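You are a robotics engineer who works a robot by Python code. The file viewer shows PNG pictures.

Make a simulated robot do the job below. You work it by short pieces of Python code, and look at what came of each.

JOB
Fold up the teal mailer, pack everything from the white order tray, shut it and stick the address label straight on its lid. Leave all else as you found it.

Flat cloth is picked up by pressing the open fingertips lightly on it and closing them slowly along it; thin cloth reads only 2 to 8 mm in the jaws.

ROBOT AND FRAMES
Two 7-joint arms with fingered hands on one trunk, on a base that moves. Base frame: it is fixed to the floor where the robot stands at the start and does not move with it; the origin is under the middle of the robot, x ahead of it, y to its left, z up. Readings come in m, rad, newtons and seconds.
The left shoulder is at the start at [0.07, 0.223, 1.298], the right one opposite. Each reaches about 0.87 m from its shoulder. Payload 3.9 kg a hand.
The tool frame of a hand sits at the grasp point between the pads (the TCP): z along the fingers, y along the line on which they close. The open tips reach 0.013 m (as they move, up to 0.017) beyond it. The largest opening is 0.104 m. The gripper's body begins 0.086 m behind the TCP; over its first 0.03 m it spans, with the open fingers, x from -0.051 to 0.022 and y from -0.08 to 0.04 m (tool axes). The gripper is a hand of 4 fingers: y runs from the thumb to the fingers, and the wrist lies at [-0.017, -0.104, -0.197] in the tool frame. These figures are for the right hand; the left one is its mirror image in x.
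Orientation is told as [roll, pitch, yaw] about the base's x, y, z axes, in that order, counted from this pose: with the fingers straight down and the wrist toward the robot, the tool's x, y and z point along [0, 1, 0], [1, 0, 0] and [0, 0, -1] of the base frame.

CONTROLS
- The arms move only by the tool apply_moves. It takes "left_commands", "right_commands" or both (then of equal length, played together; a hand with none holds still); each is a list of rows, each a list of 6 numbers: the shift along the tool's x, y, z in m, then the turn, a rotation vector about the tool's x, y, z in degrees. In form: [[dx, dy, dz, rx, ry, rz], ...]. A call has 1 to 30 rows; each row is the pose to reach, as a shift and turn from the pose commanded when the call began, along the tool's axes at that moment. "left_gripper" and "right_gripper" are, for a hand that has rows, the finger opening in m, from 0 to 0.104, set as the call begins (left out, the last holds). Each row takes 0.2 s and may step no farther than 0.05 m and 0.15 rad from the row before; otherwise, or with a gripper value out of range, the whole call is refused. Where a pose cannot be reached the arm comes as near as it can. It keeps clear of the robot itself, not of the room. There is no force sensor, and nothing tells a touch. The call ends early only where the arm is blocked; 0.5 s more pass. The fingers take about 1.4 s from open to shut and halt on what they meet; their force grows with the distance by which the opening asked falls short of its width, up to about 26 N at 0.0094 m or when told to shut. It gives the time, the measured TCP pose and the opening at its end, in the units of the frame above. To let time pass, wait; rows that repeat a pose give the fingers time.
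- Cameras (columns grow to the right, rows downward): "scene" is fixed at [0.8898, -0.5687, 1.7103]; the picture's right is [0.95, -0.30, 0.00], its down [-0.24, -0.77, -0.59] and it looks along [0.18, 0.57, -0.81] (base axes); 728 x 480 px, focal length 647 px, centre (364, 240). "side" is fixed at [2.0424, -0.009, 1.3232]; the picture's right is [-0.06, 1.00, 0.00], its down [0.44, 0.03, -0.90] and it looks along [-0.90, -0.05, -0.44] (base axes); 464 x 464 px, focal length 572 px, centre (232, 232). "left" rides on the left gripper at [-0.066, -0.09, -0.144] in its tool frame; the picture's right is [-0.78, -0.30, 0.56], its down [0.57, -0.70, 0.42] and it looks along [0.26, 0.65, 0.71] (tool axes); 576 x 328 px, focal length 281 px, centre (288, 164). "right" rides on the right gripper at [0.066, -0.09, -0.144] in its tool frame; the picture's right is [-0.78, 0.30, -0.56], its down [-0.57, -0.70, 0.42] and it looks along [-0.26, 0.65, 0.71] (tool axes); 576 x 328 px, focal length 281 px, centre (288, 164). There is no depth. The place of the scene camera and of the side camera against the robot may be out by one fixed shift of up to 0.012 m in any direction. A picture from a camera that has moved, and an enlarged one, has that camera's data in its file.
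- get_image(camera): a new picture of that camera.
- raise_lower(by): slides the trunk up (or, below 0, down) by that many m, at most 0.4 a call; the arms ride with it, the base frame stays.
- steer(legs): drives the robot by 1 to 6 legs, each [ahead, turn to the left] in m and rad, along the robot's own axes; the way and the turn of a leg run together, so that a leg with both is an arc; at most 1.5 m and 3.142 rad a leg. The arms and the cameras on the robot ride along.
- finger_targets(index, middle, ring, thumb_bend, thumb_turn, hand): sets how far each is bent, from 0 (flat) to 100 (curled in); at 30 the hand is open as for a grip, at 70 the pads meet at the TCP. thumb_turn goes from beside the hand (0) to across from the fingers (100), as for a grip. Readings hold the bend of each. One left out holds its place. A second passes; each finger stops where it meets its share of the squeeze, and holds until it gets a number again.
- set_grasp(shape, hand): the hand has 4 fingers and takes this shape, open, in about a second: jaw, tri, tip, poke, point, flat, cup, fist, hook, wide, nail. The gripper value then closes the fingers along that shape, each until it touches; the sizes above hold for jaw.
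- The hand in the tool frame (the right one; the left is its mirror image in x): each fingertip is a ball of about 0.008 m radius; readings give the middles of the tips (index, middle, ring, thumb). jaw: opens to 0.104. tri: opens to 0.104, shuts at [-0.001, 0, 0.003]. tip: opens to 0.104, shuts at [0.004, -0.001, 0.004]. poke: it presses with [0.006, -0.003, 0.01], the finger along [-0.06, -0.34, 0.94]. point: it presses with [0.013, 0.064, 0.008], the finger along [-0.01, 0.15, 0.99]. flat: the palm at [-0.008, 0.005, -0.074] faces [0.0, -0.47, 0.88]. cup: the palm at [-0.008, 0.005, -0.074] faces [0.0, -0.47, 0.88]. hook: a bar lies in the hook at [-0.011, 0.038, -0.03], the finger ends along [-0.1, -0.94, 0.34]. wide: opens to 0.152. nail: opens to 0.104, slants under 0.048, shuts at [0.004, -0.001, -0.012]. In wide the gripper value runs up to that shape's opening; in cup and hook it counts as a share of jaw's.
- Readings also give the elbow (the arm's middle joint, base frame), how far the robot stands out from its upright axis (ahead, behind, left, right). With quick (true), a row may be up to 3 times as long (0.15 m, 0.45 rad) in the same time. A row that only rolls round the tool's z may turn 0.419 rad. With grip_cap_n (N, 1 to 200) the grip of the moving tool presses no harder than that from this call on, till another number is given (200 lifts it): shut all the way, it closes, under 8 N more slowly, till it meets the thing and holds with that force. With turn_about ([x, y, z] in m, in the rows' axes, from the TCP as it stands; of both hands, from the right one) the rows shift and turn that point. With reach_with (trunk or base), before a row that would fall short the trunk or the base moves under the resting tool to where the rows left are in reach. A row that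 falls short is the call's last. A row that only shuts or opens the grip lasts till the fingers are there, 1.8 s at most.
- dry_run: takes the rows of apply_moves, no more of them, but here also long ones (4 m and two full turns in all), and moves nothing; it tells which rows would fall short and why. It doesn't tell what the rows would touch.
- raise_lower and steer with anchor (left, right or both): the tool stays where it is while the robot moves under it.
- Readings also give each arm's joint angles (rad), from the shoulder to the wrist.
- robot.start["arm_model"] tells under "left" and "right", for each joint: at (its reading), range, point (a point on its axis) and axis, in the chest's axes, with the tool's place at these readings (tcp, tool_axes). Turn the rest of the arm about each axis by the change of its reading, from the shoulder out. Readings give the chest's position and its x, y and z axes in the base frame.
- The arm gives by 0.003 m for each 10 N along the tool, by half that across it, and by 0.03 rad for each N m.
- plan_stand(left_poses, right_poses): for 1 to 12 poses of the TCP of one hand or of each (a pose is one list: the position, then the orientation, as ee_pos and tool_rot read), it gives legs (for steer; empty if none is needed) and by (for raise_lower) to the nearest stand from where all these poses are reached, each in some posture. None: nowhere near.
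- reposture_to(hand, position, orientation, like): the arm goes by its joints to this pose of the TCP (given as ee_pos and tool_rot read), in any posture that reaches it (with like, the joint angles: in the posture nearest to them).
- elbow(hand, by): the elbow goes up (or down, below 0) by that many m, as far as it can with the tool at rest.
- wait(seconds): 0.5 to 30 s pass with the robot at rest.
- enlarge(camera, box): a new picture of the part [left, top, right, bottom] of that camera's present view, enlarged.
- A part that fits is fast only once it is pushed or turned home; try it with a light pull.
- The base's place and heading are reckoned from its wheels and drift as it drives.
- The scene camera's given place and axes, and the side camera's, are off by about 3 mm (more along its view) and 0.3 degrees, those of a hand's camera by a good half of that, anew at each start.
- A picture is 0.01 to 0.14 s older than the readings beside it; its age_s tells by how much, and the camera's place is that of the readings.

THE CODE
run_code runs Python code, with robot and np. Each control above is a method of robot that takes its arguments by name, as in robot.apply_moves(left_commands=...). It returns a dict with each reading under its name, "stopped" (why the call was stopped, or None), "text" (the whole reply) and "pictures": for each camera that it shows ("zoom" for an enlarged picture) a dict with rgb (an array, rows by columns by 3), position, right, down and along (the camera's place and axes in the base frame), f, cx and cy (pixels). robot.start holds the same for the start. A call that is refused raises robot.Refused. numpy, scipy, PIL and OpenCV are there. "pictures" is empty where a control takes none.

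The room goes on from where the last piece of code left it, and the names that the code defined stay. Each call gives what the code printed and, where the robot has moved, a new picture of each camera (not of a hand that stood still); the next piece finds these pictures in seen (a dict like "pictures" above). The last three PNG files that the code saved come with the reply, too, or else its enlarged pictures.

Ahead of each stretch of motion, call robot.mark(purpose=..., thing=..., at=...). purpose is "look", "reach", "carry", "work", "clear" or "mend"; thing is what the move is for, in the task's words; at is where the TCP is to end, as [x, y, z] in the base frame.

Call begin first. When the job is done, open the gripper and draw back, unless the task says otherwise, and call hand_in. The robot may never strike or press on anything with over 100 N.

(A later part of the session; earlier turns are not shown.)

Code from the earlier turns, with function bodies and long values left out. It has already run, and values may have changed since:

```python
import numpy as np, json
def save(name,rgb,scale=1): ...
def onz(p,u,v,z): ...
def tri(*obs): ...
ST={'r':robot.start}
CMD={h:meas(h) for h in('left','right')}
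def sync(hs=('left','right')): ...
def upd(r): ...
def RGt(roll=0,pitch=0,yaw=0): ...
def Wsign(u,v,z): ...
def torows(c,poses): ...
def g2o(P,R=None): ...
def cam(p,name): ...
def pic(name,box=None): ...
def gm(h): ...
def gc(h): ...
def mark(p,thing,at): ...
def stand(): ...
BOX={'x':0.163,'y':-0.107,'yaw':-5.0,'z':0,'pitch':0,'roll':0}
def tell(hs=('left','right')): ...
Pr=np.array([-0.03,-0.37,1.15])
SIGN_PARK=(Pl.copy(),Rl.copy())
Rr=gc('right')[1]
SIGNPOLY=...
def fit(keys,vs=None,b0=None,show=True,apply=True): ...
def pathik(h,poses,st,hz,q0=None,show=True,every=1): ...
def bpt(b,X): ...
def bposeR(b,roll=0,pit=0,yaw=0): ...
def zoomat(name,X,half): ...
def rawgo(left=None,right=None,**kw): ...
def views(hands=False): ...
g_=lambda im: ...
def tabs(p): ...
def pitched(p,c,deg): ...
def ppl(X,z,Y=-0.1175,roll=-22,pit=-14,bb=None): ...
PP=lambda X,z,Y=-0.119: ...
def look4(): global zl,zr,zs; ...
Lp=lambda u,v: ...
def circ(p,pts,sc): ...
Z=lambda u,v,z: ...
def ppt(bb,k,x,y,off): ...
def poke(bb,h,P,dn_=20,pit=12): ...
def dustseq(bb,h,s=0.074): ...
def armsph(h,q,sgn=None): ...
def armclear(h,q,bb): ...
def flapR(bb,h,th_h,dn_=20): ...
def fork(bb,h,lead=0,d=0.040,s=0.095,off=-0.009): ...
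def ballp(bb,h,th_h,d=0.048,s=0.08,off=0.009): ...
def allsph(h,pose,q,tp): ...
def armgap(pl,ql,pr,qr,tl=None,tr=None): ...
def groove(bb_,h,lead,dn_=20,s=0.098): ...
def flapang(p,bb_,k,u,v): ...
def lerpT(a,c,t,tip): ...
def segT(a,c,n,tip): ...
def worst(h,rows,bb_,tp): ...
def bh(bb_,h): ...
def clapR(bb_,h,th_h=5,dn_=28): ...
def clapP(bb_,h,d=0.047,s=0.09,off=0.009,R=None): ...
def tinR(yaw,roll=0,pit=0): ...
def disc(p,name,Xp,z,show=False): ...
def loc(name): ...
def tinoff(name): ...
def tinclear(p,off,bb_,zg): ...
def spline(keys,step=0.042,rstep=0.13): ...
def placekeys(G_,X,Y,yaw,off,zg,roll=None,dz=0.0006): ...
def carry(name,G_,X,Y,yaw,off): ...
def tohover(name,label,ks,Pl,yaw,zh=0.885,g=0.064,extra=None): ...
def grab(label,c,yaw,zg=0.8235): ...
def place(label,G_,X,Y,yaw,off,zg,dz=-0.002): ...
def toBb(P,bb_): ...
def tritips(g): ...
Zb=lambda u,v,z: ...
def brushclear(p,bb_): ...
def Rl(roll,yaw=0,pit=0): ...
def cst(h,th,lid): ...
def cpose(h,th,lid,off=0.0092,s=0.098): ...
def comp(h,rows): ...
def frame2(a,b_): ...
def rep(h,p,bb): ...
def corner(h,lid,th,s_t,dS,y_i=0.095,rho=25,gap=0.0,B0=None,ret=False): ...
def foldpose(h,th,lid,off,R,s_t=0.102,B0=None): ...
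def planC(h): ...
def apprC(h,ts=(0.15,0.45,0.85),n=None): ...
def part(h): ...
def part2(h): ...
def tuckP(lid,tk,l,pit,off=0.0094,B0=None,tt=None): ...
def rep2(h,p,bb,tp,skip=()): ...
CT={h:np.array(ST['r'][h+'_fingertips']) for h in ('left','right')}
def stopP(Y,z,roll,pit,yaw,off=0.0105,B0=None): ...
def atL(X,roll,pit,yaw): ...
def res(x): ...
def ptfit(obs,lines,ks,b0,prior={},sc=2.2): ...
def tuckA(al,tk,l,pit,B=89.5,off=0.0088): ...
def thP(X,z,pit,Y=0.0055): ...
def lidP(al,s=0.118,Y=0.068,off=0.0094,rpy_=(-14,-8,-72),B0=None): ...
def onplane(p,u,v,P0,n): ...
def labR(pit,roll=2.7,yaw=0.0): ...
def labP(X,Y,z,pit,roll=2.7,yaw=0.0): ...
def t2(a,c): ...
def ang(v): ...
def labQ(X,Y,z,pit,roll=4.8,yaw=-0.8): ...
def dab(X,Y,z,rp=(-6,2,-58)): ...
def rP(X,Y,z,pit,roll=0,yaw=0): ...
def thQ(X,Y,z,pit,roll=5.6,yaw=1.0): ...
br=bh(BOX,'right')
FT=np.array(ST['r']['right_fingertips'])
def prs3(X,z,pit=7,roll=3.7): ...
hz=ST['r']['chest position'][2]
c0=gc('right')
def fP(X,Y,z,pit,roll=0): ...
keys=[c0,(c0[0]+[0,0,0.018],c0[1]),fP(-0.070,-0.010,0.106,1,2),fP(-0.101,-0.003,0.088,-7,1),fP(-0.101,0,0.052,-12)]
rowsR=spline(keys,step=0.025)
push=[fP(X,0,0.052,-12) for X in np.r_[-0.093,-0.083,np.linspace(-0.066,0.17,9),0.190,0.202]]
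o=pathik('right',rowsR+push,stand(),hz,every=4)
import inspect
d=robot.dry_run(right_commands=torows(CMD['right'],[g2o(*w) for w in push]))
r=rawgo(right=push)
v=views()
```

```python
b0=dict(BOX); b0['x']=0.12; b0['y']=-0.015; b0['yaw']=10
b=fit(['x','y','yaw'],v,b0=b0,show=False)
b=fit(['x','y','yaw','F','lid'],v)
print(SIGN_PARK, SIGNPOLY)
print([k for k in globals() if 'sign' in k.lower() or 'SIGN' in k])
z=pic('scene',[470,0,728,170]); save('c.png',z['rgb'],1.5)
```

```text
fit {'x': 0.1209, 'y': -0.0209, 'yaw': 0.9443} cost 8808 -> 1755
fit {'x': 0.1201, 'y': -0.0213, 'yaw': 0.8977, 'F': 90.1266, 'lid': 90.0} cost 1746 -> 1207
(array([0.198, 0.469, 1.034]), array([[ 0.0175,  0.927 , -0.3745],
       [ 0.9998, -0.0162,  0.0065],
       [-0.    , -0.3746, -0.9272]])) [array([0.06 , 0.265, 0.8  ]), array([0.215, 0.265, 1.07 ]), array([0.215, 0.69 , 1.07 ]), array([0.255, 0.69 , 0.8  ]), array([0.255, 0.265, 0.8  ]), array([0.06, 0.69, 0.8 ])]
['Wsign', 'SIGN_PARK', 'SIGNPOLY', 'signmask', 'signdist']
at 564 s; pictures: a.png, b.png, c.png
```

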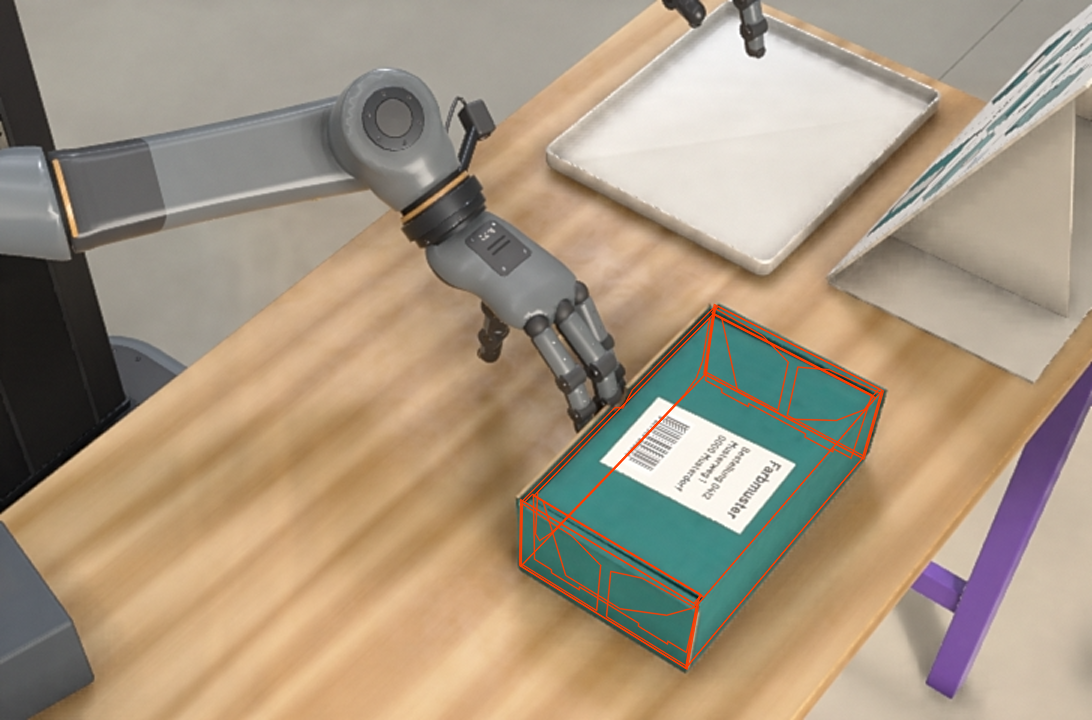

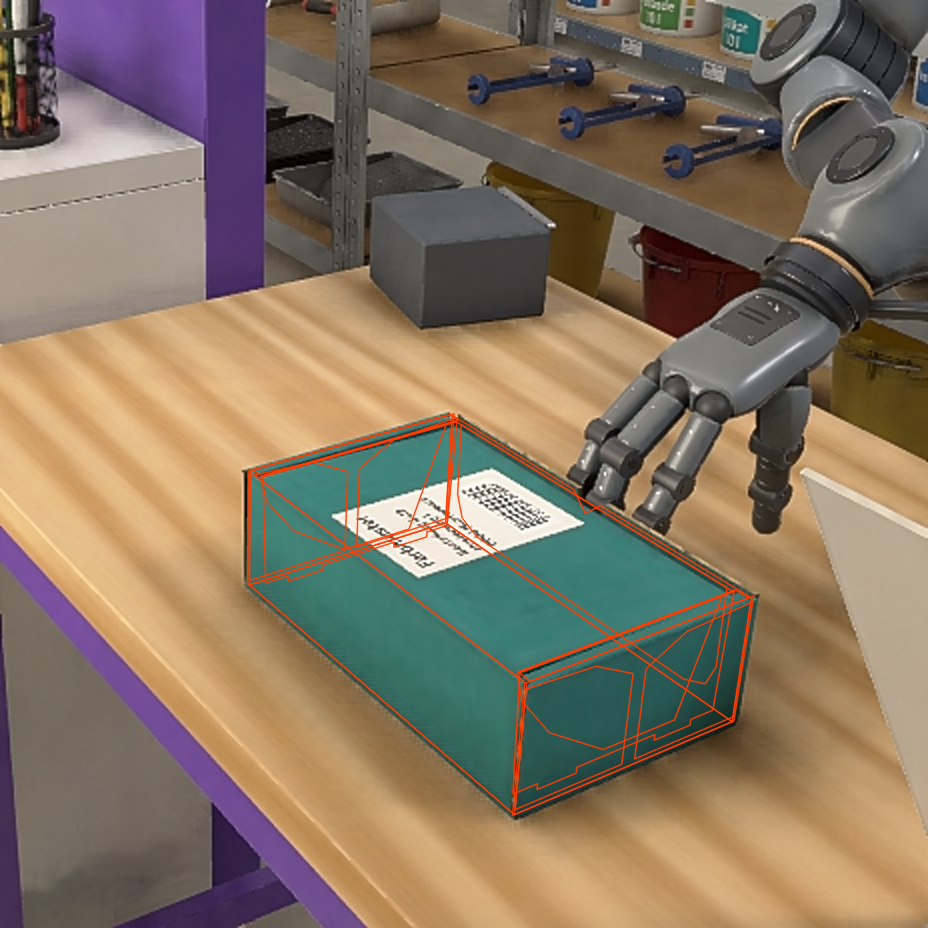

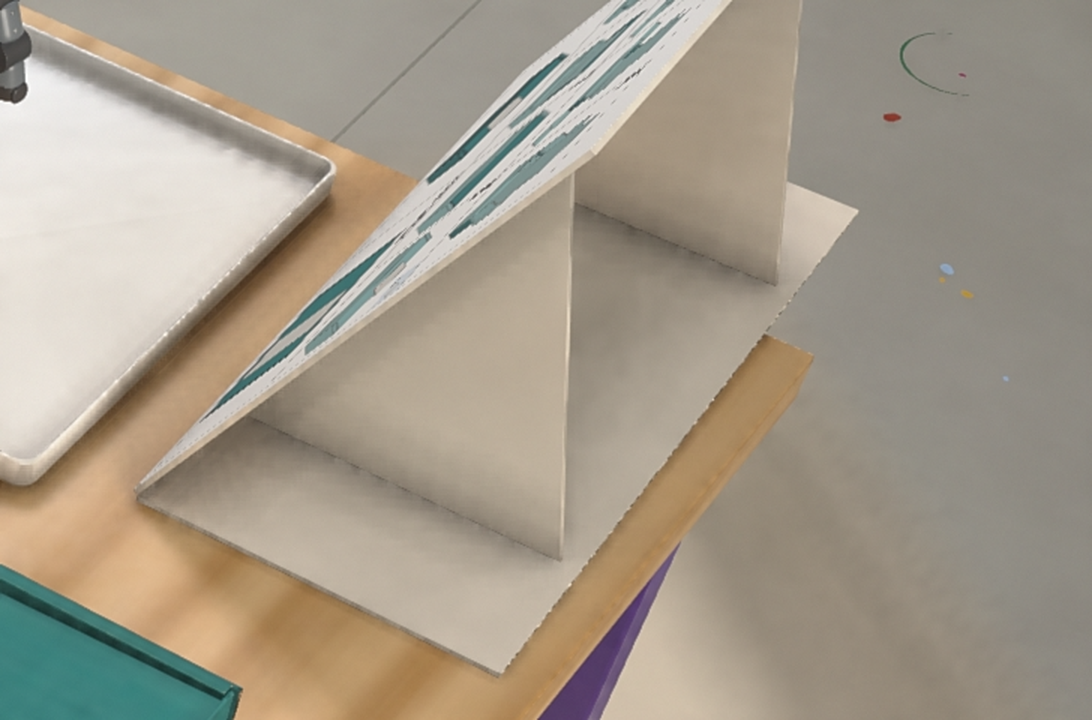

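```python
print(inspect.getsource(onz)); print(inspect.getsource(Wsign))
for px in [(137,492),(500,674),(858,211)]:
    print(px, np.round(onz(z,np.array(px)/1.5,0.804),4))
print('top corner', np.round(onz(z,np.array((596,152))/1.5,1.066),4))
print('tray corner', np.round(onz(z,np.array((332,165))/1.5,0.828),4))
Pr,Rr=gc('right')
keys=[(Pr,Rr),(Pr+np.array([-0.035,-0.003,0.012]),Rr),(np.array([-0.20,-0.15,0.93]),RGt(0,-8,-3)),(np.array([-0.41,-0.41,0.95]),RGt(0,0,-10))]
rback=spline(keys,step=0.046)
print(len(rback))
o=pathik('right',rback,stand(),1.215,every=3)
print(worst('right',rback,BOX,ST['r']['right_fingertips']))
d=robot.dry_run(right_commands=torows(CMD['right'],[g2o(*w) for w in rback])); print(d['text'][:200])
Rs_=RGt(0,22,-1)
for sx in (-0.41,-0.39):
    print('stand',sx)
    dx=sx-stand()[0]
    Pl,Rl=gc('left'); P0=Pl+np.array([dx,0,0.245])
    pre=SIGN_PARK[0]-0.07*Rs_[:,2]
    path=spline([(P0,Rl),(pre+np.array([0,-0.02,0.03]),Rs_),(pre,Rs_),(SIGN_PARK[0],Rs_)])
    path+=spline([(SIGN_PARK[0],Rs_),(np.array([0.14,0.469,1.064]),Rs_),(np.array([0.115,0.46,1.15]),Rs_),(np.array([-0.05,0.25,1.185]),Rs_),(np.array([-0.125,-0.08,1.15]),Rs_),(np.array([-0.128,-0.107,1.06]),Rs_),(np.array([-0.0705,-0.107,1.036]),Rs_)])
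    o=pathik('left',path,(sx,stand()[1]),1.46,every=3)
```

```text
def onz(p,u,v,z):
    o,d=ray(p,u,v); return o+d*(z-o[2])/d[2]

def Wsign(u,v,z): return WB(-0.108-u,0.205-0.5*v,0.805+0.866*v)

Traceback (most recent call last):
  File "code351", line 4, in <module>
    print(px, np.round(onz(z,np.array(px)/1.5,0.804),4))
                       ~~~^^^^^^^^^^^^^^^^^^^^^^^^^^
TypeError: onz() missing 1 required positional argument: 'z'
at 564 s; pictures: none, as the robot has not moved
```

```python
for px in [(137,492),(500,674),(858,211)]:
    print(px, np.round(onz(z,px[0]/1.5,px[1]/1.5,0.804),4))
print('top corner', np.round(onz(z,596/1.5,152/1.5,1.066),4))
print('tray corner', np.round(onz(z,332/1.5,165/1.5,0.828),4))
Pr,Rr=gc('right')
keys=[(Pr,Rr),(Pr+np.array([-0.035,-0.003,0.012]),Rr),(np.array([-0.20,-0.15,0.93]),RGt(0,-8,-3)),(np.array([-0.41,-0.41,0.95]),RGt(0,0,-10))]
rback=spline(keys,step=0.046)
print(len(rback))
o=pathik('right',rback,stand(),1.215,every=3)
print(worst('right',rback,BOX,ST['r']['right_fingertips']))
d=robot.dry_run(right_commands=torows(CMD['right'],[g2o(*w) for w in rback])); print(d['text'][:200])
Rs_=RGt(0,22,-1)
for sx in (-0.41,-0.39):
    print('stand',sx)
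    dx=sx-stand()[0]
    Pl,Rl=gc('left'); P0=Pl+np.array([dx,0,0.245])
    pre=SIGN_PARK[0]-0.07*Rs_[:,2]
    path=spline([(P0,Rl),(pre+np.array([0,-0.02,0.03]),Rs_),(pre,Rs_),(SIGN_PARK[0],Rs_)])
    path+=spline([(SIGN_PARK[0],Rs_),(np.array([0.14,0.469,1.064]),Rs_),(np.array([0.115,0.46,1.15]),Rs_),(np.array([-0.05,0.25,1.185]),Rs_),(np.array([-0.125,-0.08,1.15]),Rs_),(np.array([-0.128,-0.107,1.06]),Rs_),(np.array([-0.0705,-0.107,1.036]),Rs_)])
    o=pathik('left',path,(sx,stand()[1]),1.46,every=3)
```

```text
(137, 492) [0.0647 0.2545 0.804 ]
(500, 674) [0.256  0.2549 0.804 ]
(858, 211) [0.247  0.6732 0.804 ]
top corner [0.2174 0.2538 1.066 ]
tray corner [0.0244 0.5036 0.828 ]
14
r 0 [-0.072 -0.013  0.856] e 0.0000 q [ 0.59  0.29 -0.98  1.57 -0.14 -1.26  1.21] mg 0.70(2) elb [-0.43 -0.3   0.99] wr [-0.21 -0.03  1.03]
r 3 [-0.153 -0.087  0.909] e 0.0000 q [ 0.38  0.5  -0.89  2.07 -0.11 -1.49  1.12] mg 0.45(4) elb [-0.48 -0.37  0.98] wr [-0.29 -0.1   1.09]
r 6 [-0.229 -0.184  0.935] e 0.0000 q [ 0.06  0.71 -0.68  2.45 -0.06 -1.54  1.01] mg 0.07(4) elb [-0.57 -0.43  0.99] wr [-0.36 -0.19  1.12]
r 9 [-0.307 -0.277  0.945] e 0.0328 q [-0.3  -0.37 -0.27  2.48 -0.51 -1.58 -0.12] mg 0.03(2) elb [-0.65 -0.15  0.95] wr [-0.39 -0.26  1.13]
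r 12 [-0.384 -0.376  0.95 ] e 0.0678 q [ 0.14 -0.37  0.55  2.48 -0.21 -1.98 -0.54] mg 0.03(2) elb [-0.55 -0.17  0.95] wr [-0.41 -0.41  1.15]
r 13 [-0.41 -0.41  0.95] e 0.0672 q [ 0.25 -0.37  0.83  2.48 -0.14 -1.98 -0.72] mg 0.03(2) elb [-0.53 -0.17  0.95] wr [-0.44 -0.45  1.14]
[(0.033, 'table'), (0.051, 'table'), (0.07, 'table'), (0.089, 'table'), (0.104, 'table'), (0.112, 'table'), (0.118, 'table'), (0.127, 'table'), (0.103, 'printer'), (0.082, 'printer'), (0.069, 'printer'), (0.067, 'printer'), (0.077, 'printer'), (0.093, 'printer')]
right hand would fall short: row 9, 10, 11, 12, 13, 14 (row 9: the arm would meet the robot's body; short by 0.016 m and 0.017 rad; another posture of the arm reaches the last pose; with reach_with th
stand -0.41
l 0 [0.186 0.298 1.226] e 0.0000 q [ 1.1   1.63 -1.36  2.03  1.06 -0.7   0.9 ] mg 0.48(4) elb [-0.23  0.46  1.51] wr [0.08 0.32 1.42]
l 3 [0.217 0.395 1.176] e 0.0000 q [ 1.11  1.41 -1.34  1.52  1.51 -0.86  0.37] mg 0.99(4) elb [-0.18  0.44  1.48] wr [0.16 0.41 1.39]
l 6 [0.224 0.468 1.102] e 0.0000 q [ 1.05  1.09 -1.29  0.89  1.67 -1.   -0.03] mg 0.85(4) elb [-0.12  0.39  1.43] wr [0.2  0.49 1.32]
l 9 [0.159 0.469 1.048] e 0.0000 q [ 0.87  1.27 -1.3   1.23  1.6  -0.83  0.12] mg 1.18(6) elb [-0.18  0.43  1.42] wr [0.14 0.49 1.27]
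l 12 [0.118 0.461 1.147] e 0.0000 q [ 0.89  1.59 -1.23  1.62  1.61 -0.93  0.24] mg 0.89(4) elb [-0.24  0.46  1.49] wr [0.09 0.48 1.37]
l 15 [0.055 0.406 1.172] e 0.0000 q [ 0.84  1.83 -1.22  2.03  1.53 -0.87  0.47] mg 0.49(4) elb [-0.29  0.47  1.53] wr [0.03 0.42 1.39]
l 18 [-0.023  0.302  1.183] e 0.0001 q [ 0.59  2.02 -0.99  2.48  1.33 -0.83  0.87] mg 0.03(4) elb [-0.33  0.46  1.57] wr [-0.05  0.32  1.4 ]
l 21 [-0.067  0.197  1.184] e 0.0277 q [-1.12  2.12  0.81  2.48  1.35 -0.93  1.16] mg 0.03(4) elb [-0.27  0.44  1.57] wr [-0.05  0.22  1.4 ]
l 24 [-0.098  0.071  1.177] e 0.0421 q [-1.12  2.54  0.97  2.48  1.44 -0.88  1.54] mg 0.03(1) elb [-0.17  0.37  1.6 ] wr [-0.06  0.1   1.4 ]
l 27 [-0.119 -0.04   1.163] e 0.1031 q [-1.12  2.54  1.06  2.48  1.58 -0.72  1.51] mg 0.03(1) elb [-0.17  0.36  1.6 ] wr [-0.06  0.09  1.42]
l 30 [-0.127 -0.098  1.11 ] e 0.1652 q [-1.12  2.54  0.94  2.48  1.48 -0.52  1.52] mg 0.03(1) elb [-0.17  0.37  1.6 ] wr [-0.06  0.11  1.39]
l 33 [-0.07  -0.107  1.036] e 0.1986 q [-1.12  2.54  0.57  2.48  0.37 -0.35  2.29] mg 0.03(1) elb [-0.18  0.37  1.59] wr [-0.1   0.13  1.35]
stand -0.39
l 0 [0.201 0.299 1.226] e 0.0000 q [ 1.09  1.64 -1.36  2.05  1.05 -0.7   0.91] mg 0.46(4) elb [-0.22  0.46  1.52] wr [0.1  0.32 1.42]
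l 3 [0.22  0.396 1.175] e 0.0000 q [ 1.09  1.47 -1.35  1.6   1.5  -0.84  0.4 ] mg 0.91(4) elb [-0.17  0.44  1.49] wr [0.16 0.42 1.39]
l 6 [0.224 0.468 1.101] e 0.0000 q [ 1.03  1.19 -1.32  1.06  1.67 -0.96  0.04] mg 1.02(4) elb [-0.12  0.41  1.44] wr [0.2  0.49 1.32]
l 9 [0.159 0.469 1.048] e 0.0000 q [ 0.85  1.35 -1.33  1.34  1.59 -0.79  0.17] mg 1.18(4) elb [-0.17  0.44  1.43] wr [0.14 0.49 1.27]
l 12 [0.118 0.461 1.147] e 0.0000 q [ 0.88  1.66 -1.25  1.71  1.62 -0.89  0.26] mg 0.81(4) elb [-0.23  0.46  1.5 ] wr [0.09 0.48 1.37]
l 15 [0.055 0.406 1.172] e 0.0000 q [ 0.84  1.9  -1.24  2.1   1.53 -0.84  0.48] mg 0.42(4) elb [-0.28  0.46  1.55] wr [0.03 0.42 1.39]
l 18 [-0.023  0.302  1.183] e 0.0037 q [-0.25  2.54 -0.28  2.48  1.57 -0.33  0.93] mg 0.03(2) elb [-0.26  0.36  1.68] wr [-0.04  0.32  1.4 ]
l 21 [-0.067  0.197  1.184] e 0.0411 q [-1.12  2.12  0.81  2.48  1.41 -0.94  1.12] mg 0.03(4) elb [-0.25  0.44  1.57] wr [-0.03  0.22  1.4 ]
l 24 [-0.098  0.071  1.177] e 0.0556 q [-1.12  2.54  0.99  2.48  1.52 -0.89  1.5 ] mg 0.03(1) elb [-0.15  0.37  1.6 ] wr [-0.04  0.1   1.4 ]
l 27 [-0.119 -0.04   1.163] e 0.1115 q [-1.12  2.54  1.08  2.48  1.66 -0.74  1.46] mg 0.03(1) elb [-0.15  0.36  1.6 ] wr [-0.04  0.09  1.42]
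l 30 [-0.127 -0.098  1.11 ] e 0.1715 q [-1.12  2.54  0.97  2.48  1.6  -0.55  1.45] mg 0.03(1) elb [-0.15  0.37  1.6 ] wr [-0.04  0.11  1.39]
l 33 [-0.07  -0.107  1.036] e 0.1984 q [-1.12  2.54  0.52  2.48  0.22 -0.31  2.41] mg 0.03(1) elb [-0.16  0.37  1.59] wr [-0.09  0.14  1.34]
at 564 s; pictures: scene, side
```

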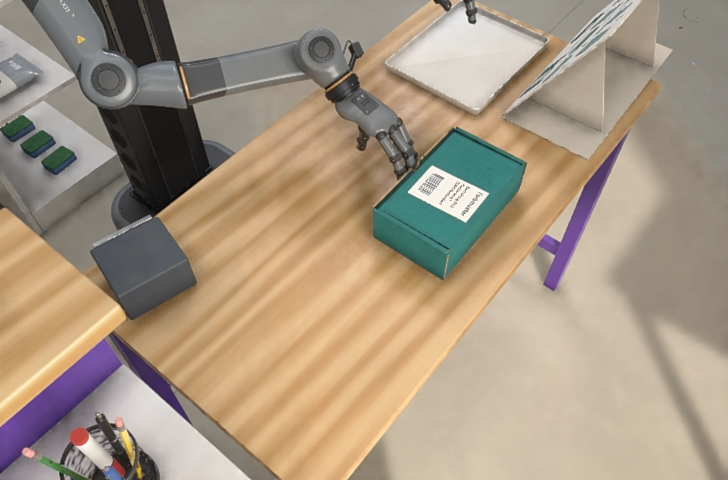

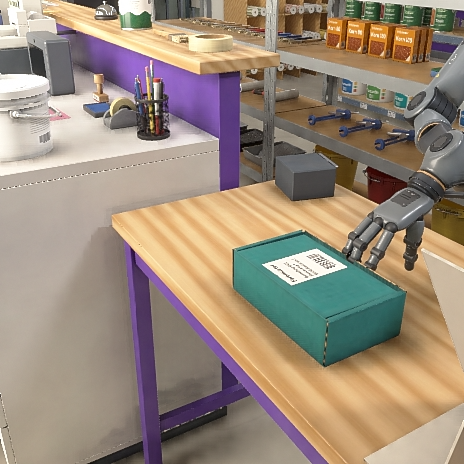

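```python
Pr,Rr=gc('right')
keys=[(Pr,Rr),(Pr+np.array([-0.035,-0.005,0.012]),Rr),(np.array([-0.16,-0.17,0.925]),RGt(0,-8,-5)),(np.array([-0.26,-0.43,0.95]),RGt(0,-3,-15))]
rback=spline(keys,step=0.046)
print(len(rback))
o=pathik('right',rback,stand(),1.215,every=2)
print(worst('right',rback,BOX,ST['r']['right_fingertips']))
d=robot.dry_run(right_commands=torows(CMD['right'],[g2o(*w) for w in rback])); print(d['text'][:200])
sx=-0.41; sx2=-0.56
dx=sx-stand()[0]
Pl,Rl=gc('left'); P0=Pl+np.array([dx,0,0.245])
pre=SIGN_PARK[0]-0.07*Rs_[:,2]
path=spline([(P0,Rl),(pre+np.array([0,-0.02,0.03]),Rs_),(pre,Rs_),(SIGN_PARK[0],Rs_)])
path+=spline([(SIGN_PARK[0],Rs_),(np.array([0.14,0.469,1.064]),Rs_),(np.array([0.125,0.465,1.15]),Rs_)])
o=pathik('left',path,(sx,stand()[1]),1.46,every=3)
P1=np.array([0.125+sx2-sx,0.465,1.15])
path2=spline([(P1,Rs_),(np.array([-0.085,0.25,1.17]),Rs_),(np.array([-0.125,-0.075,1.14]),Rs_),(np.array([-0.128,-0.107,1.06]),Rs_),(np.array([-0.0705,-0.107,1.036]),Rs_)])
o=pathik('left',path2,(sx2,stand()[1]),1.46,q0=o[-1][0],every=2)
```

```text
13
r 0 [-0.07  -0.015  0.855] e 0.0000 q [ 0.59  0.3  -0.98  1.56 -0.13 -1.25  1.21] mg 0.70(2) elb [-0.42 -0.3   0.99] wr [-0.21 -0.03  1.03]
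r 2 [-0.113 -0.061  0.887] e 0.0000 q [ 0.48  0.43 -0.92  1.86 -0.11 -1.4   1.16] mg 0.60(6) elb [-0.45 -0.34  0.98] wr [-0.25 -0.07  1.06]
r 4 [-0.146 -0.138  0.917] e 0.0000 q [ 0.33  0.6  -0.78  2.13 -0.03 -1.48  1.08] mg 0.38(4) elb [-0.49 -0.4   0.99] wr [-0.28 -0.14  1.1 ]
r 6 [-0.178 -0.208  0.931] e 0.0000 q [ 0.16  0.74 -0.61  2.31  0.05 -1.48  1.02] mg 0.20(4) elb [-0.54 -0.44  1.  ] wr [-0.31 -0.21  1.11]
r 8 [-0.208 -0.279  0.941] e 0.0000 q [-0.06  0.83 -0.37  2.43  0.16 -1.44  0.94] mg 0.08(4) elb [-0.6  -0.47  1.01] wr [-0.33 -0.28  1.13]
r 10 [-0.235 -0.353  0.948] e 0.0000 q [-0.29  0.82 -0.07  2.48  0.29 -1.38  0.79] mg 0.03(4) elb [-0.66 -0.47  1.02] wr [-0.36 -0.34  1.14]
r 12 [-0.26 -0.43  0.95] e 0.0000 q [-0.45  0.79  0.2   2.46  0.47 -1.32  0.63] mg 0.05(4) elb [-0.7  -0.46  1.03] wr [-0.38 -0.42  1.14]
[(0.033, 'table'), (0.049, 'table'), (0.066, 'table'), (0.084, 'table'), (0.098, 'table'), (0.107, 'table'), (0.114, 'table'), (0.101, 'printer'), (0.078, 'printer'), (0.067, 'printer'), (0.065, 'printer'), (0.066, 'printer'), (0.066, 'printer')]
every row is in reach
right fingertips at the last pose, as now bent (base frame): [[0.777, 0.09, 0.951], [0.756, 0.08, 0.951], [0.734, 0.071, 0.955], [0.721, 0.195, 0.947]]
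l 0 [0.186 0.298 1.226] e 0.0000 q [ 1.1   1.63 -1.36  2.03  1.06 -0.7   0.9 ] mg 0.48(4) elb [-0.23  0.46  1.51] wr [0.08 0.32 1.42]
l 3 [0.217 0.395 1.176] e 0.0000 q [ 1.11  1.41 -1.34  1.52  1.51 -0.86  0.37] mg 0.99(4) elb [-0.18  0.44  1.48] wr [0.16 0.41 1.39]
l 6 [0.224 0.468 1.102] e 0.0000 q [ 1.05  1.09 -1.29  0.89  1.67 -1.   -0.03] mg 0.85(4) elb [-0.12  0.39  1.43] wr [0.2  0.49 1.32]
l 9 [0.157 0.469 1.049] e 0.0000 q [ 0.87  1.28 -1.3   1.25  1.59 -0.83  0.13] mg 1.18(6) elb [-0.18  0.43  1.43] wr [0.13 0.49 1.27]
l 12 [0.125 0.465 1.15 ] e 0.0000 q [ 0.9   1.57 -1.23  1.58  1.62 -0.94  0.22] mg 0.93(4) elb [-0.23  0.46  1.49] wr [0.1  0.48 1.37]
l 0 [-0.037  0.43   1.156] e 0.0000 q [ 0.89  1.62 -1.21  1.74  1.56 -0.94  0.35] mg 0.77(4) elb [-0.39  0.46  1.5 ] wr [-0.06  0.45  1.38]
l 2 [-0.059  0.359  1.164] e 0.0000 q [ 0.88  1.67 -1.2   1.99  1.43 -0.96  0.6 ] mg 0.52(4) elb [-0.4   0.46  1.51] wr [-0.08  0.38  1.39]
l 4 [-0.077  0.288  1.169] e 0.0000 q [ 0.89  1.65 -1.19  2.17  1.3  -1.02  0.83] mg 0.34(4) elb [-0.4   0.46  1.5 ] wr [-0.1   0.31  1.39]
l 6 [-0.091  0.215  1.17 ] e 0.0000 q [ 0.91  1.53 -1.18  2.28  1.18 -1.13  1.05] mg 0.24(4) elb [-0.37  0.46  1.48] wr [-0.11  0.23  1.39]
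l 8 [-0.102  0.132  1.167] e 0.0000 q [ 0.96  1.32 -1.22  2.32  1.08 -1.28  1.26] mg 0.20(4) elb [-0.32  0.43  1.45] wr [-0.13  0.15  1.39]
l 10 [-0.112  0.049  1.161] e 0.0000 q [ 1.04  1.07 -1.28  2.28  1.   -1.4   1.45] mg 0.24(4) elb [-0.27  0.39  1.42] wr [-0.14  0.07  1.38]
l 12 [-0.12  -0.024  1.153] e 0.0000 q [ 1.12  0.83 -1.35  2.18  0.97 -1.47  1.58] mg 0.34(4) elb [-0.23  0.33  1.4 ] wr [-0.14 -0.01  1.37]
l 14 [-0.125 -0.075  1.14 ] e 0.0000 q [ 1.17  0.67 -1.41  2.07  0.96 -1.47  1.65] mg 0.44(4) elb [-0.21  0.29  1.4 ] wr [-0.15 -0.06  1.36]
l 16 [-0.128 -0.106  1.068] e 0.0000 q [ 1.13  0.51 -1.54  1.88  0.85 -1.37  1.69] mg 0.63(4) elb [-0.21  0.25  1.36] wr [-0.15 -0.09  1.29]
l 18 [-0.07  -0.107  1.036] e 0.0000 q [ 1.13  0.43 -1.54  1.62  0.88 -1.25  1.55] mg 0.76(6) elb [-0.21  0.23  1.36] wr [-0.09 -0.09  1.26]
at 564 s; pictures: scene, side
```

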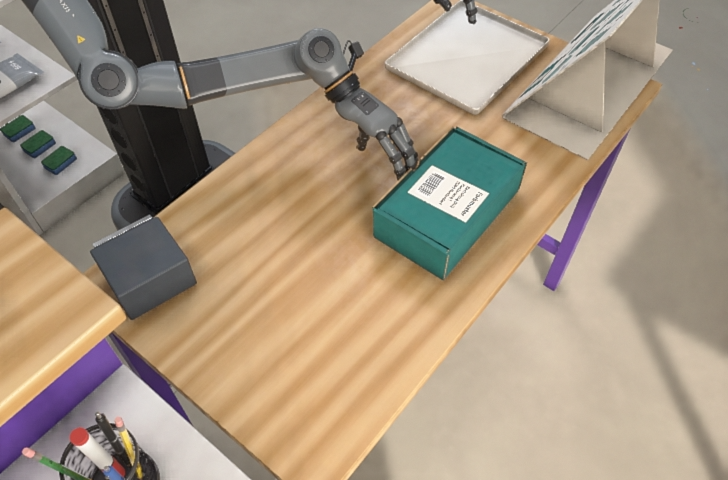

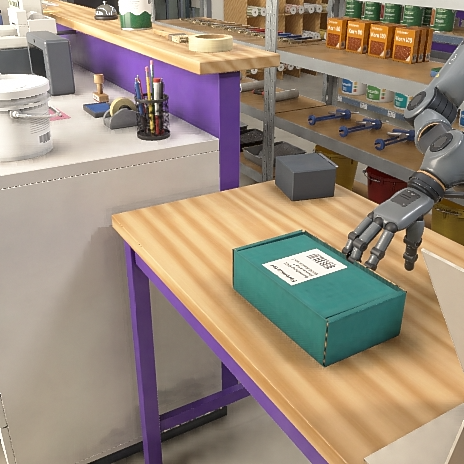

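```python
keys=[(Pr,Rr),(Pr+np.array([-0.035,-0.005,0.012]),Rr),(np.array([-0.16,-0.17,0.925]),RGt(0,-8,-5)),(np.array([-0.25,-0.415,0.95]),RGt(0,-3,-12))]
rback=spline(keys,step=0.046)
d=robot.dry_run(right_commands=torows(CMD['right'],[g2o(*w) for w in rback])); print(d['text'][:60])
assert 'every row' in d['text']
mark('clear','teal mailer',rback[-1][0])
r=rawgo(right=rback)
assert not r.get('stopped')
mark('reach','sign (to put it back)',SIGN_PARK[0])
upd(robot.set_grasp(shape='jaw',hand='left'))
r=upd(robot.raise_lower(by=1.46-ST['r']['chest position'][2]))
sync(); tell(); print(stand(), r['stands out'])
```

```text
every row is in reach
right fingertips at the last pose, as 
left P [-0.0946  0.2586  1.2335] rpy [-0.5 -5.2 -5.2] err mm [0. 0. 0.] gap 0.0968 bend [30.0, 30.0, 30.0, 36.0, 98.0] q [ 1.09  1.64 -1.39  2.14  0.84 -0.67  1.1 ] elb [-0.51  0.46  1.52]
right P [-0.2485 -0.414   1.1964] rpy [ -0.2  -2.9 -11.7] err mm [0. 0. 0.] gap 0.1029 bend [31.0, 30.0, 30.0, 29.0, 98.0] q [-0.46  0.94  0.17  2.46  0.52 -1.25  0.73] elb [-0.69 -0.49  1.31]
t 571.6 chest z 1.4596
(np.float64(-0.6809924124861224), np.float64(-0.036321760746029566), np.float64(0.25423362886863354)) [0.664, 0.242, 0.57, 0.536]
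at 572 s; pictures: scene, right, left, side
```

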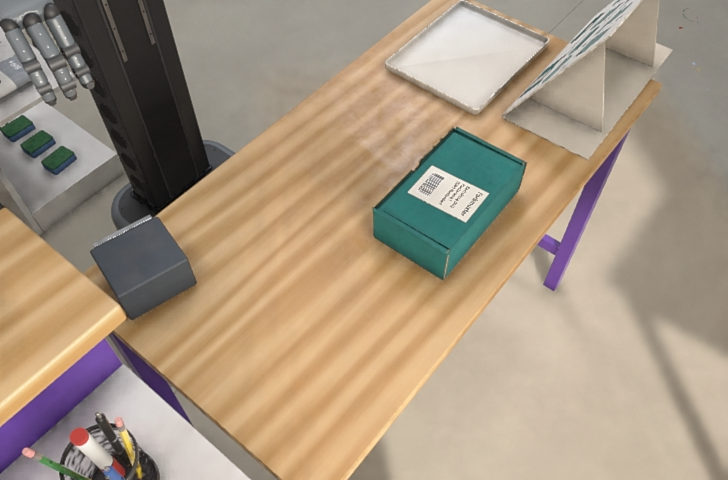

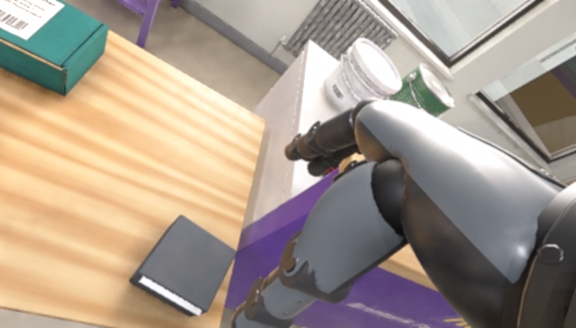

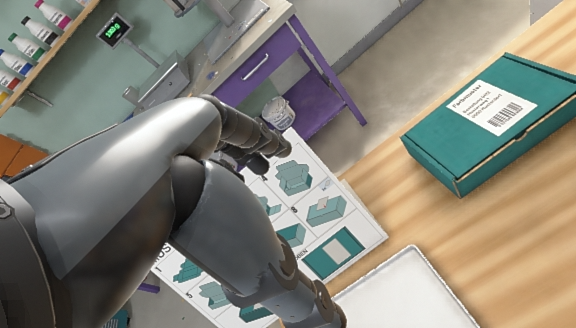

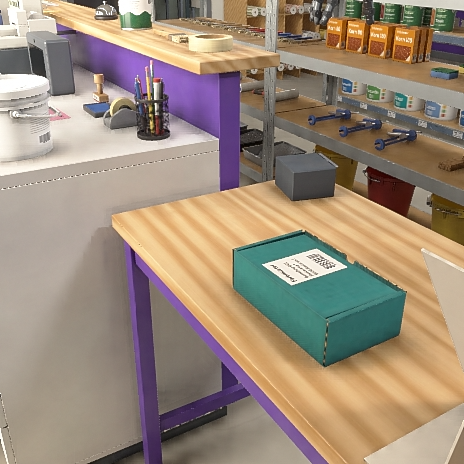

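```python
z1=pic('left',[385,35,576,210]); save('a.png',z1['rgb'],2)
z2=pic('scene',[360,115,540,290]); save('b.png',z2['rgb'],2)
z3=pic('side',[220,215,420,380]); save('c.png',z3['rgb'],2)
print(z1['rgb'].shape,z2['rgb'].shape,z3['rgb'].shape)
```

```text
(328, 576, 3) (480, 728, 3) (464, 464, 3)
at 575 s; pictures: a.png, b.png, c.png
```

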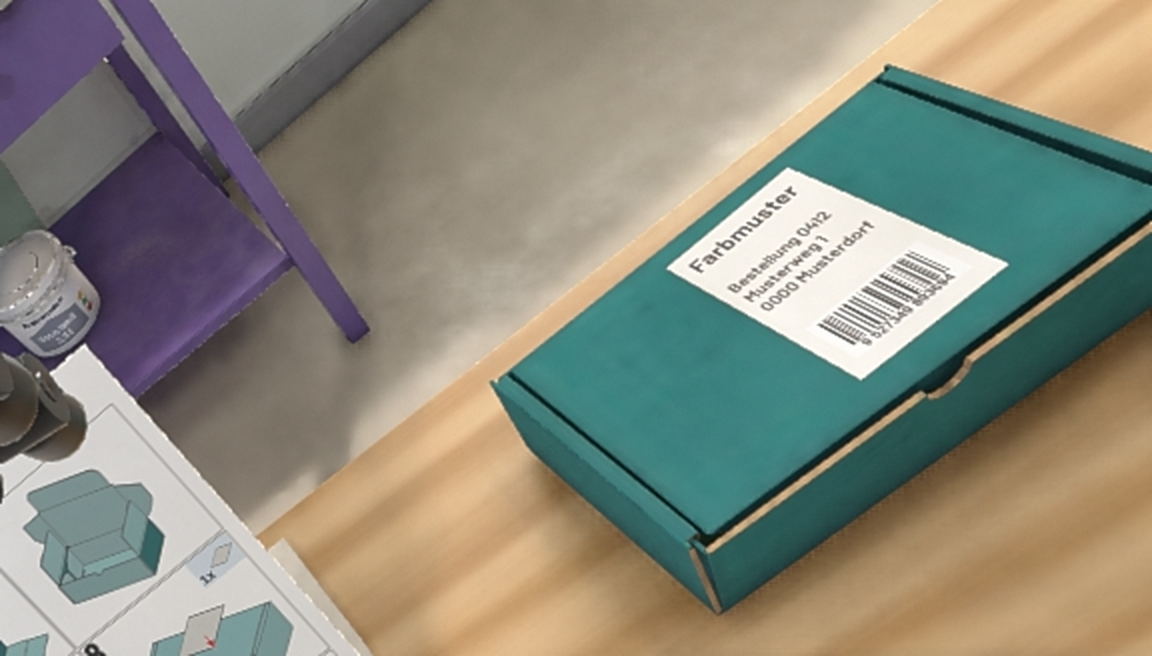

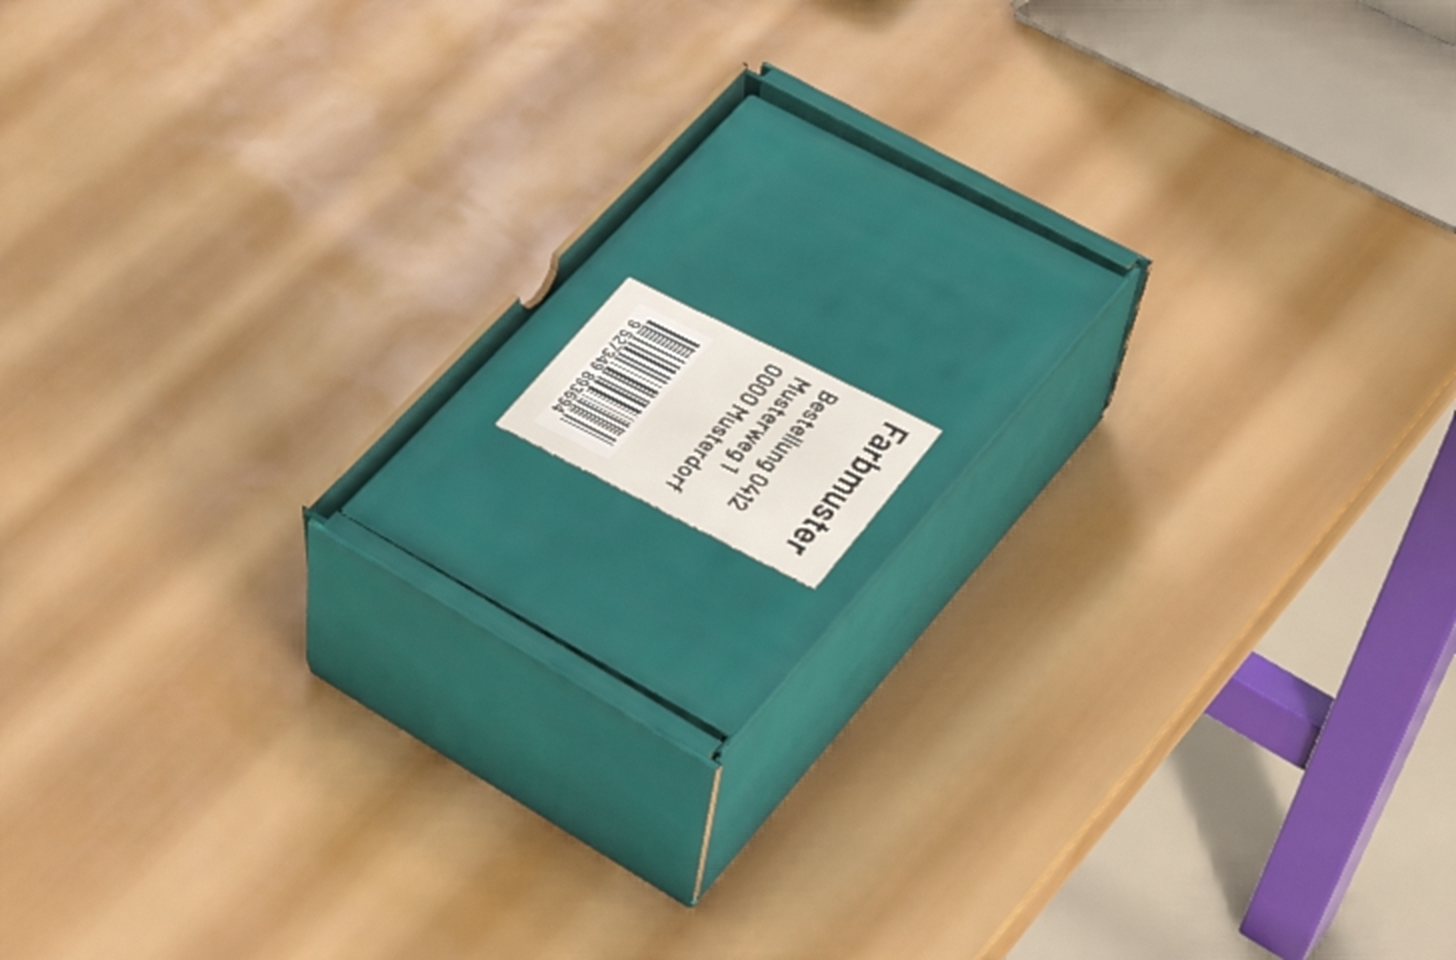

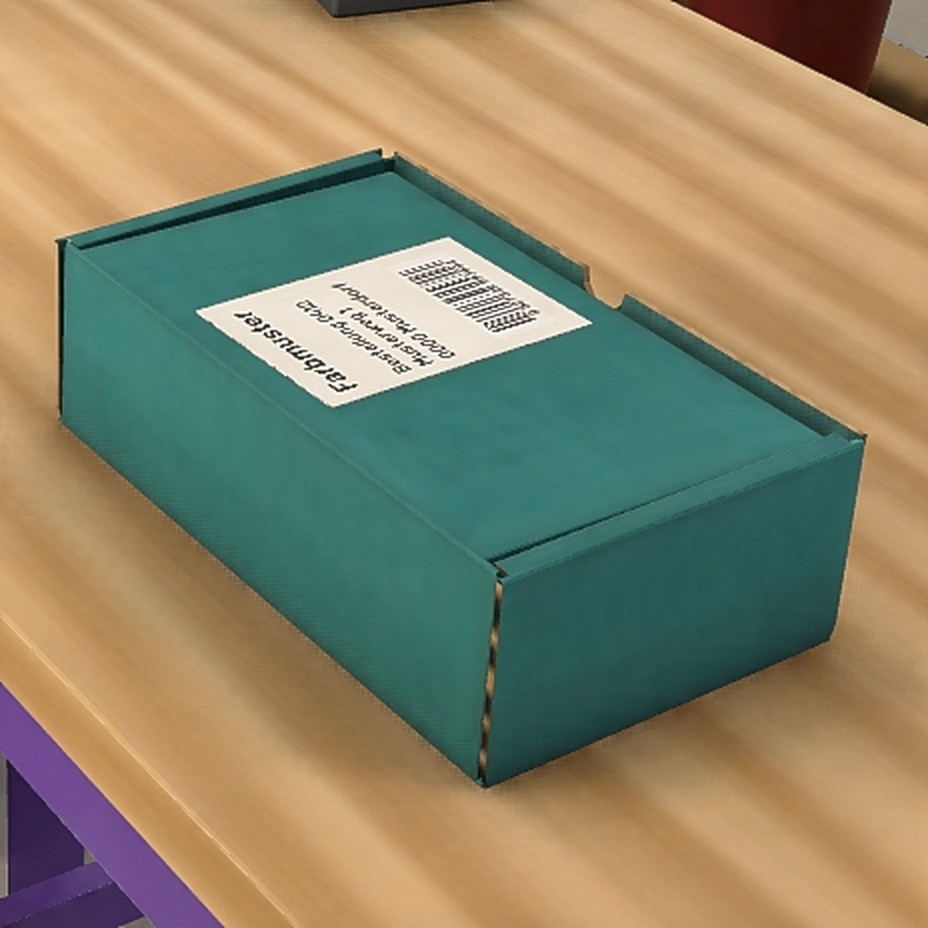

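```python
r=upd(robot.steer(legs=[[0.27,0.0]]))
sync(); tell(); print(stand())
```

```text
left P [0.1739 0.2603 1.2325] rpy [-0.6 -5.  -5.2] err mm [0. 0. 0.] gap 0.0968 bend [30.0, 30.0, 30.0, 36.0, 98.0] q [ 1.09  1.64 -1.39  2.14  0.84 -0.67  1.1 ] elb [-0.24  0.46  1.51]
right P [ 0.0219 -0.4143  1.1968] rpy [ -0.2  -2.8 -11.7] err mm [0. 0. 0.] gap 0.1029 bend [31.0, 30.0, 30.0, 29.0, 98.0] q [-0.46  0.94  0.18  2.46  0.53 -1.25  0.73] elb [-0.42 -0.49  1.31]
t 579.6 chest z 1.4593
(np.float64(-0.4141952169217219), np.float64(-0.037684272753678014), np.float64(0.1969378493555512))
at 580 s; pictures: scene, right, left, side
```

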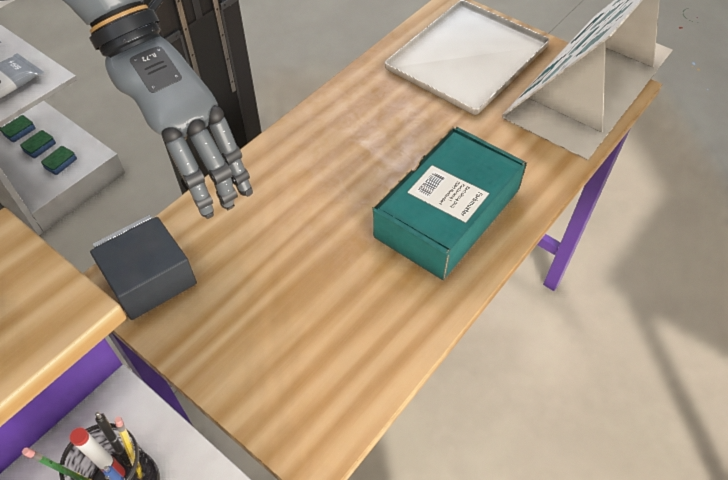

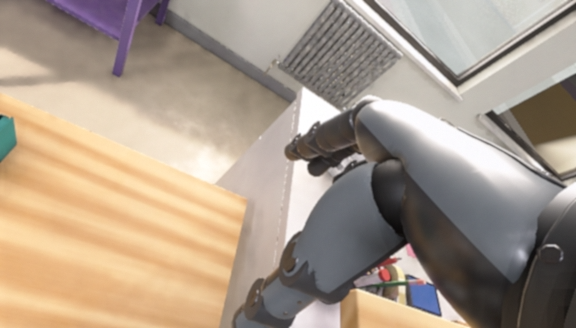

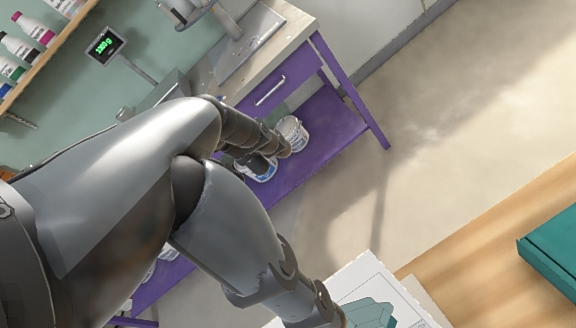

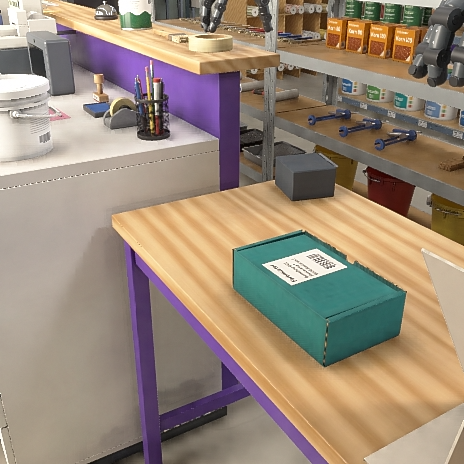

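```python
zl=pic('left',[320,230,480,328]); save('a.png',zl['rgb'],2)
zs=pic('side',[400,230,464,300]); save('b.png',zs['rgb'],1.5)
zc=pic('scene',[560,0,700,90]); save('c.png',zc['rgb'],1.5)
pl=cam(seen['left'],'left')
print(np.round(onz(pl,368,250,1.066),4), np.round(onz(pl,413,274,0.804),4))
```

```text
[0.2058 0.2591 1.066 ] [0.2447 0.2584 0.804 ]
at 583 s; pictures: a.png, b.png, c.png
```

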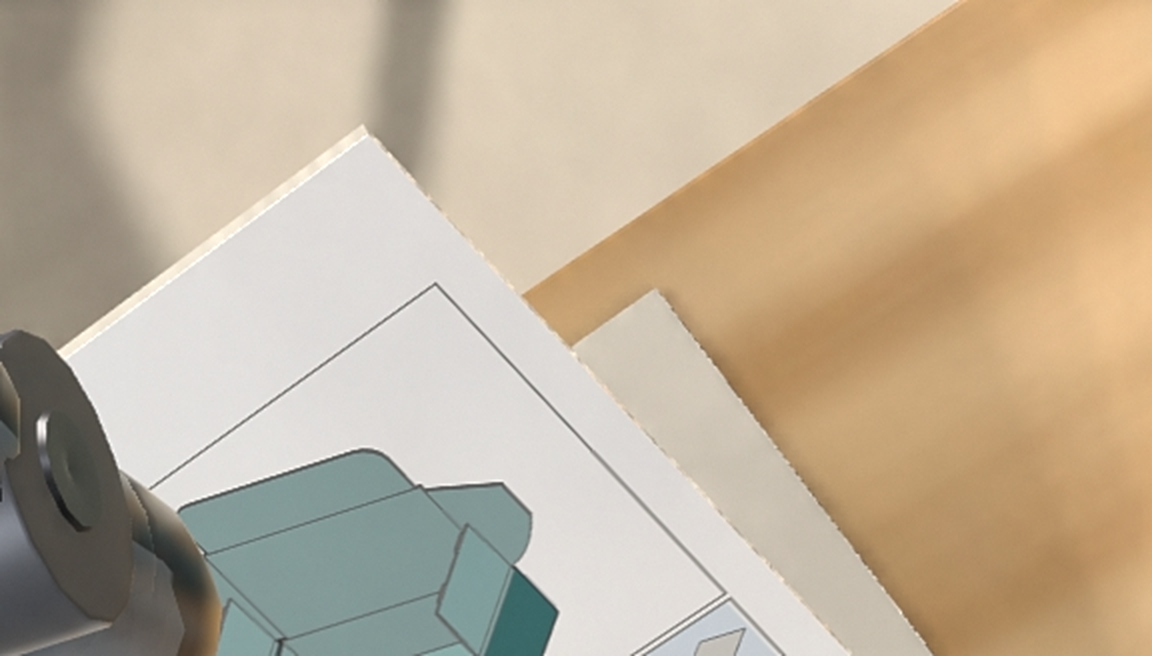

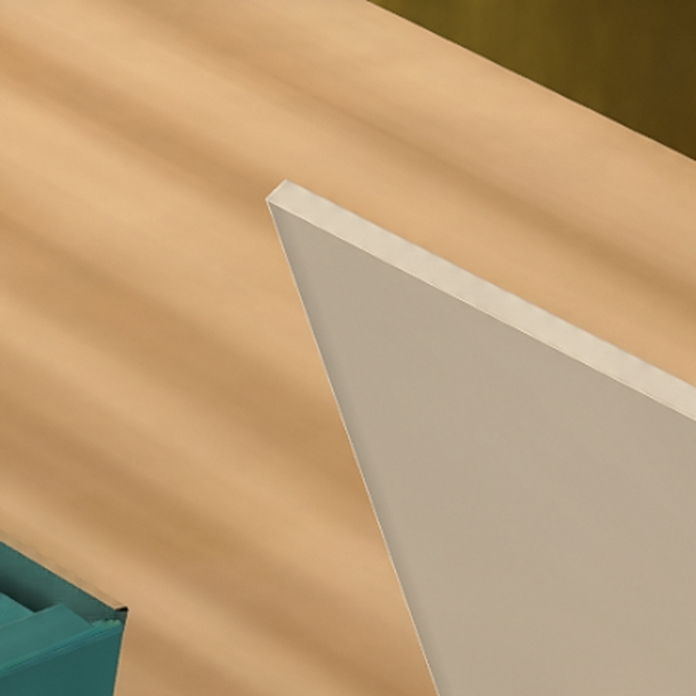

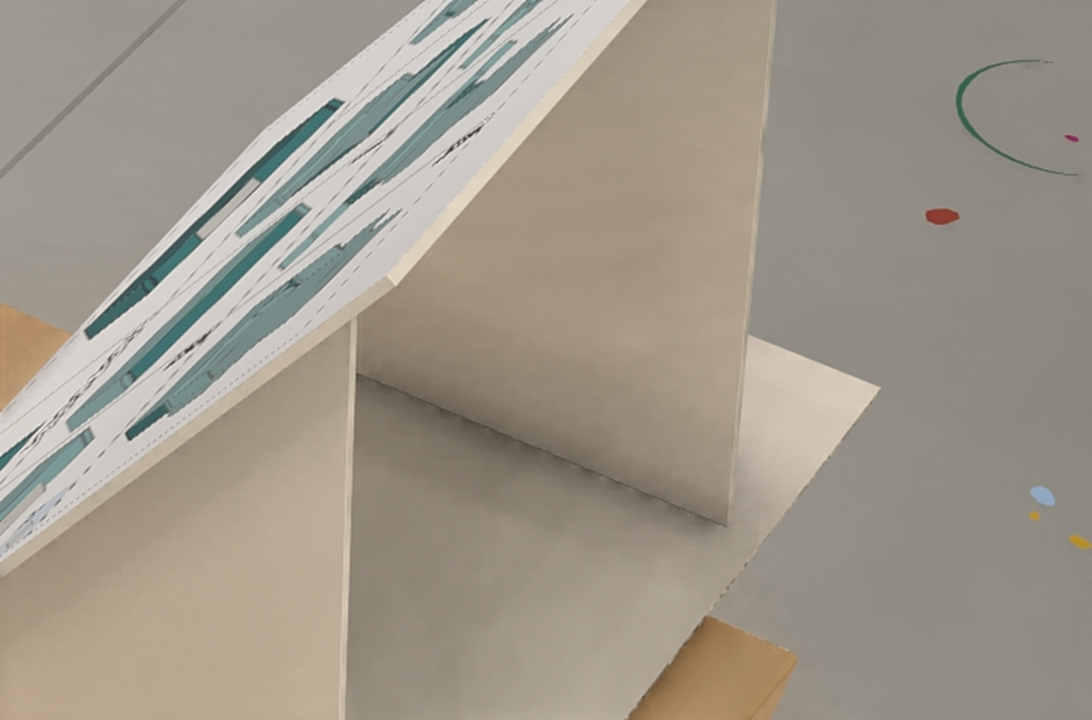

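```python
Xf,e=tri((zs,286/1.5,180/1.5),(zc,388/1.5,276/1.5)); print('fixed',np.round(Xf,4),e)
Xh=onz(zl,372/2,136/2,Xf[2]); print('hand',np.round(Xh,4))
print('plate corner hand',np.round(onz(zl,658/2,290/2,0.804),4),'fixed',np.round(onz(z,500/1.5,674/1.5,0.804),4))
print('edge point hand',np.round(onz(zl,68/2,356/2,Xf[2]),4))
print('edge point fixed',np.round(onz(zs,696/1.5,398/1.5,Xf[2]),4),np.round(onz(zc,632/1.5,0,Xf[2]),4))
# the sign as it stood at the start
p0=robot.start['pictures']['scene']; save('a.png',p0['rgb'],1.5)
```

```text
fixed [0.2148 0.2553 1.0657] 0.000551459990603315
hand [0.205  0.2576 1.0657]
plate corner hand [0.2466 0.2586 0.804 ] fixed [0.256  0.2549 0.804 ]
edge point hand [0.2039 0.3229 1.0657]
edge point fixed [0.2142 0.3049 1.0657] [0.2127 0.3775 1.0657]
at 583 s; pictures: a.png
```

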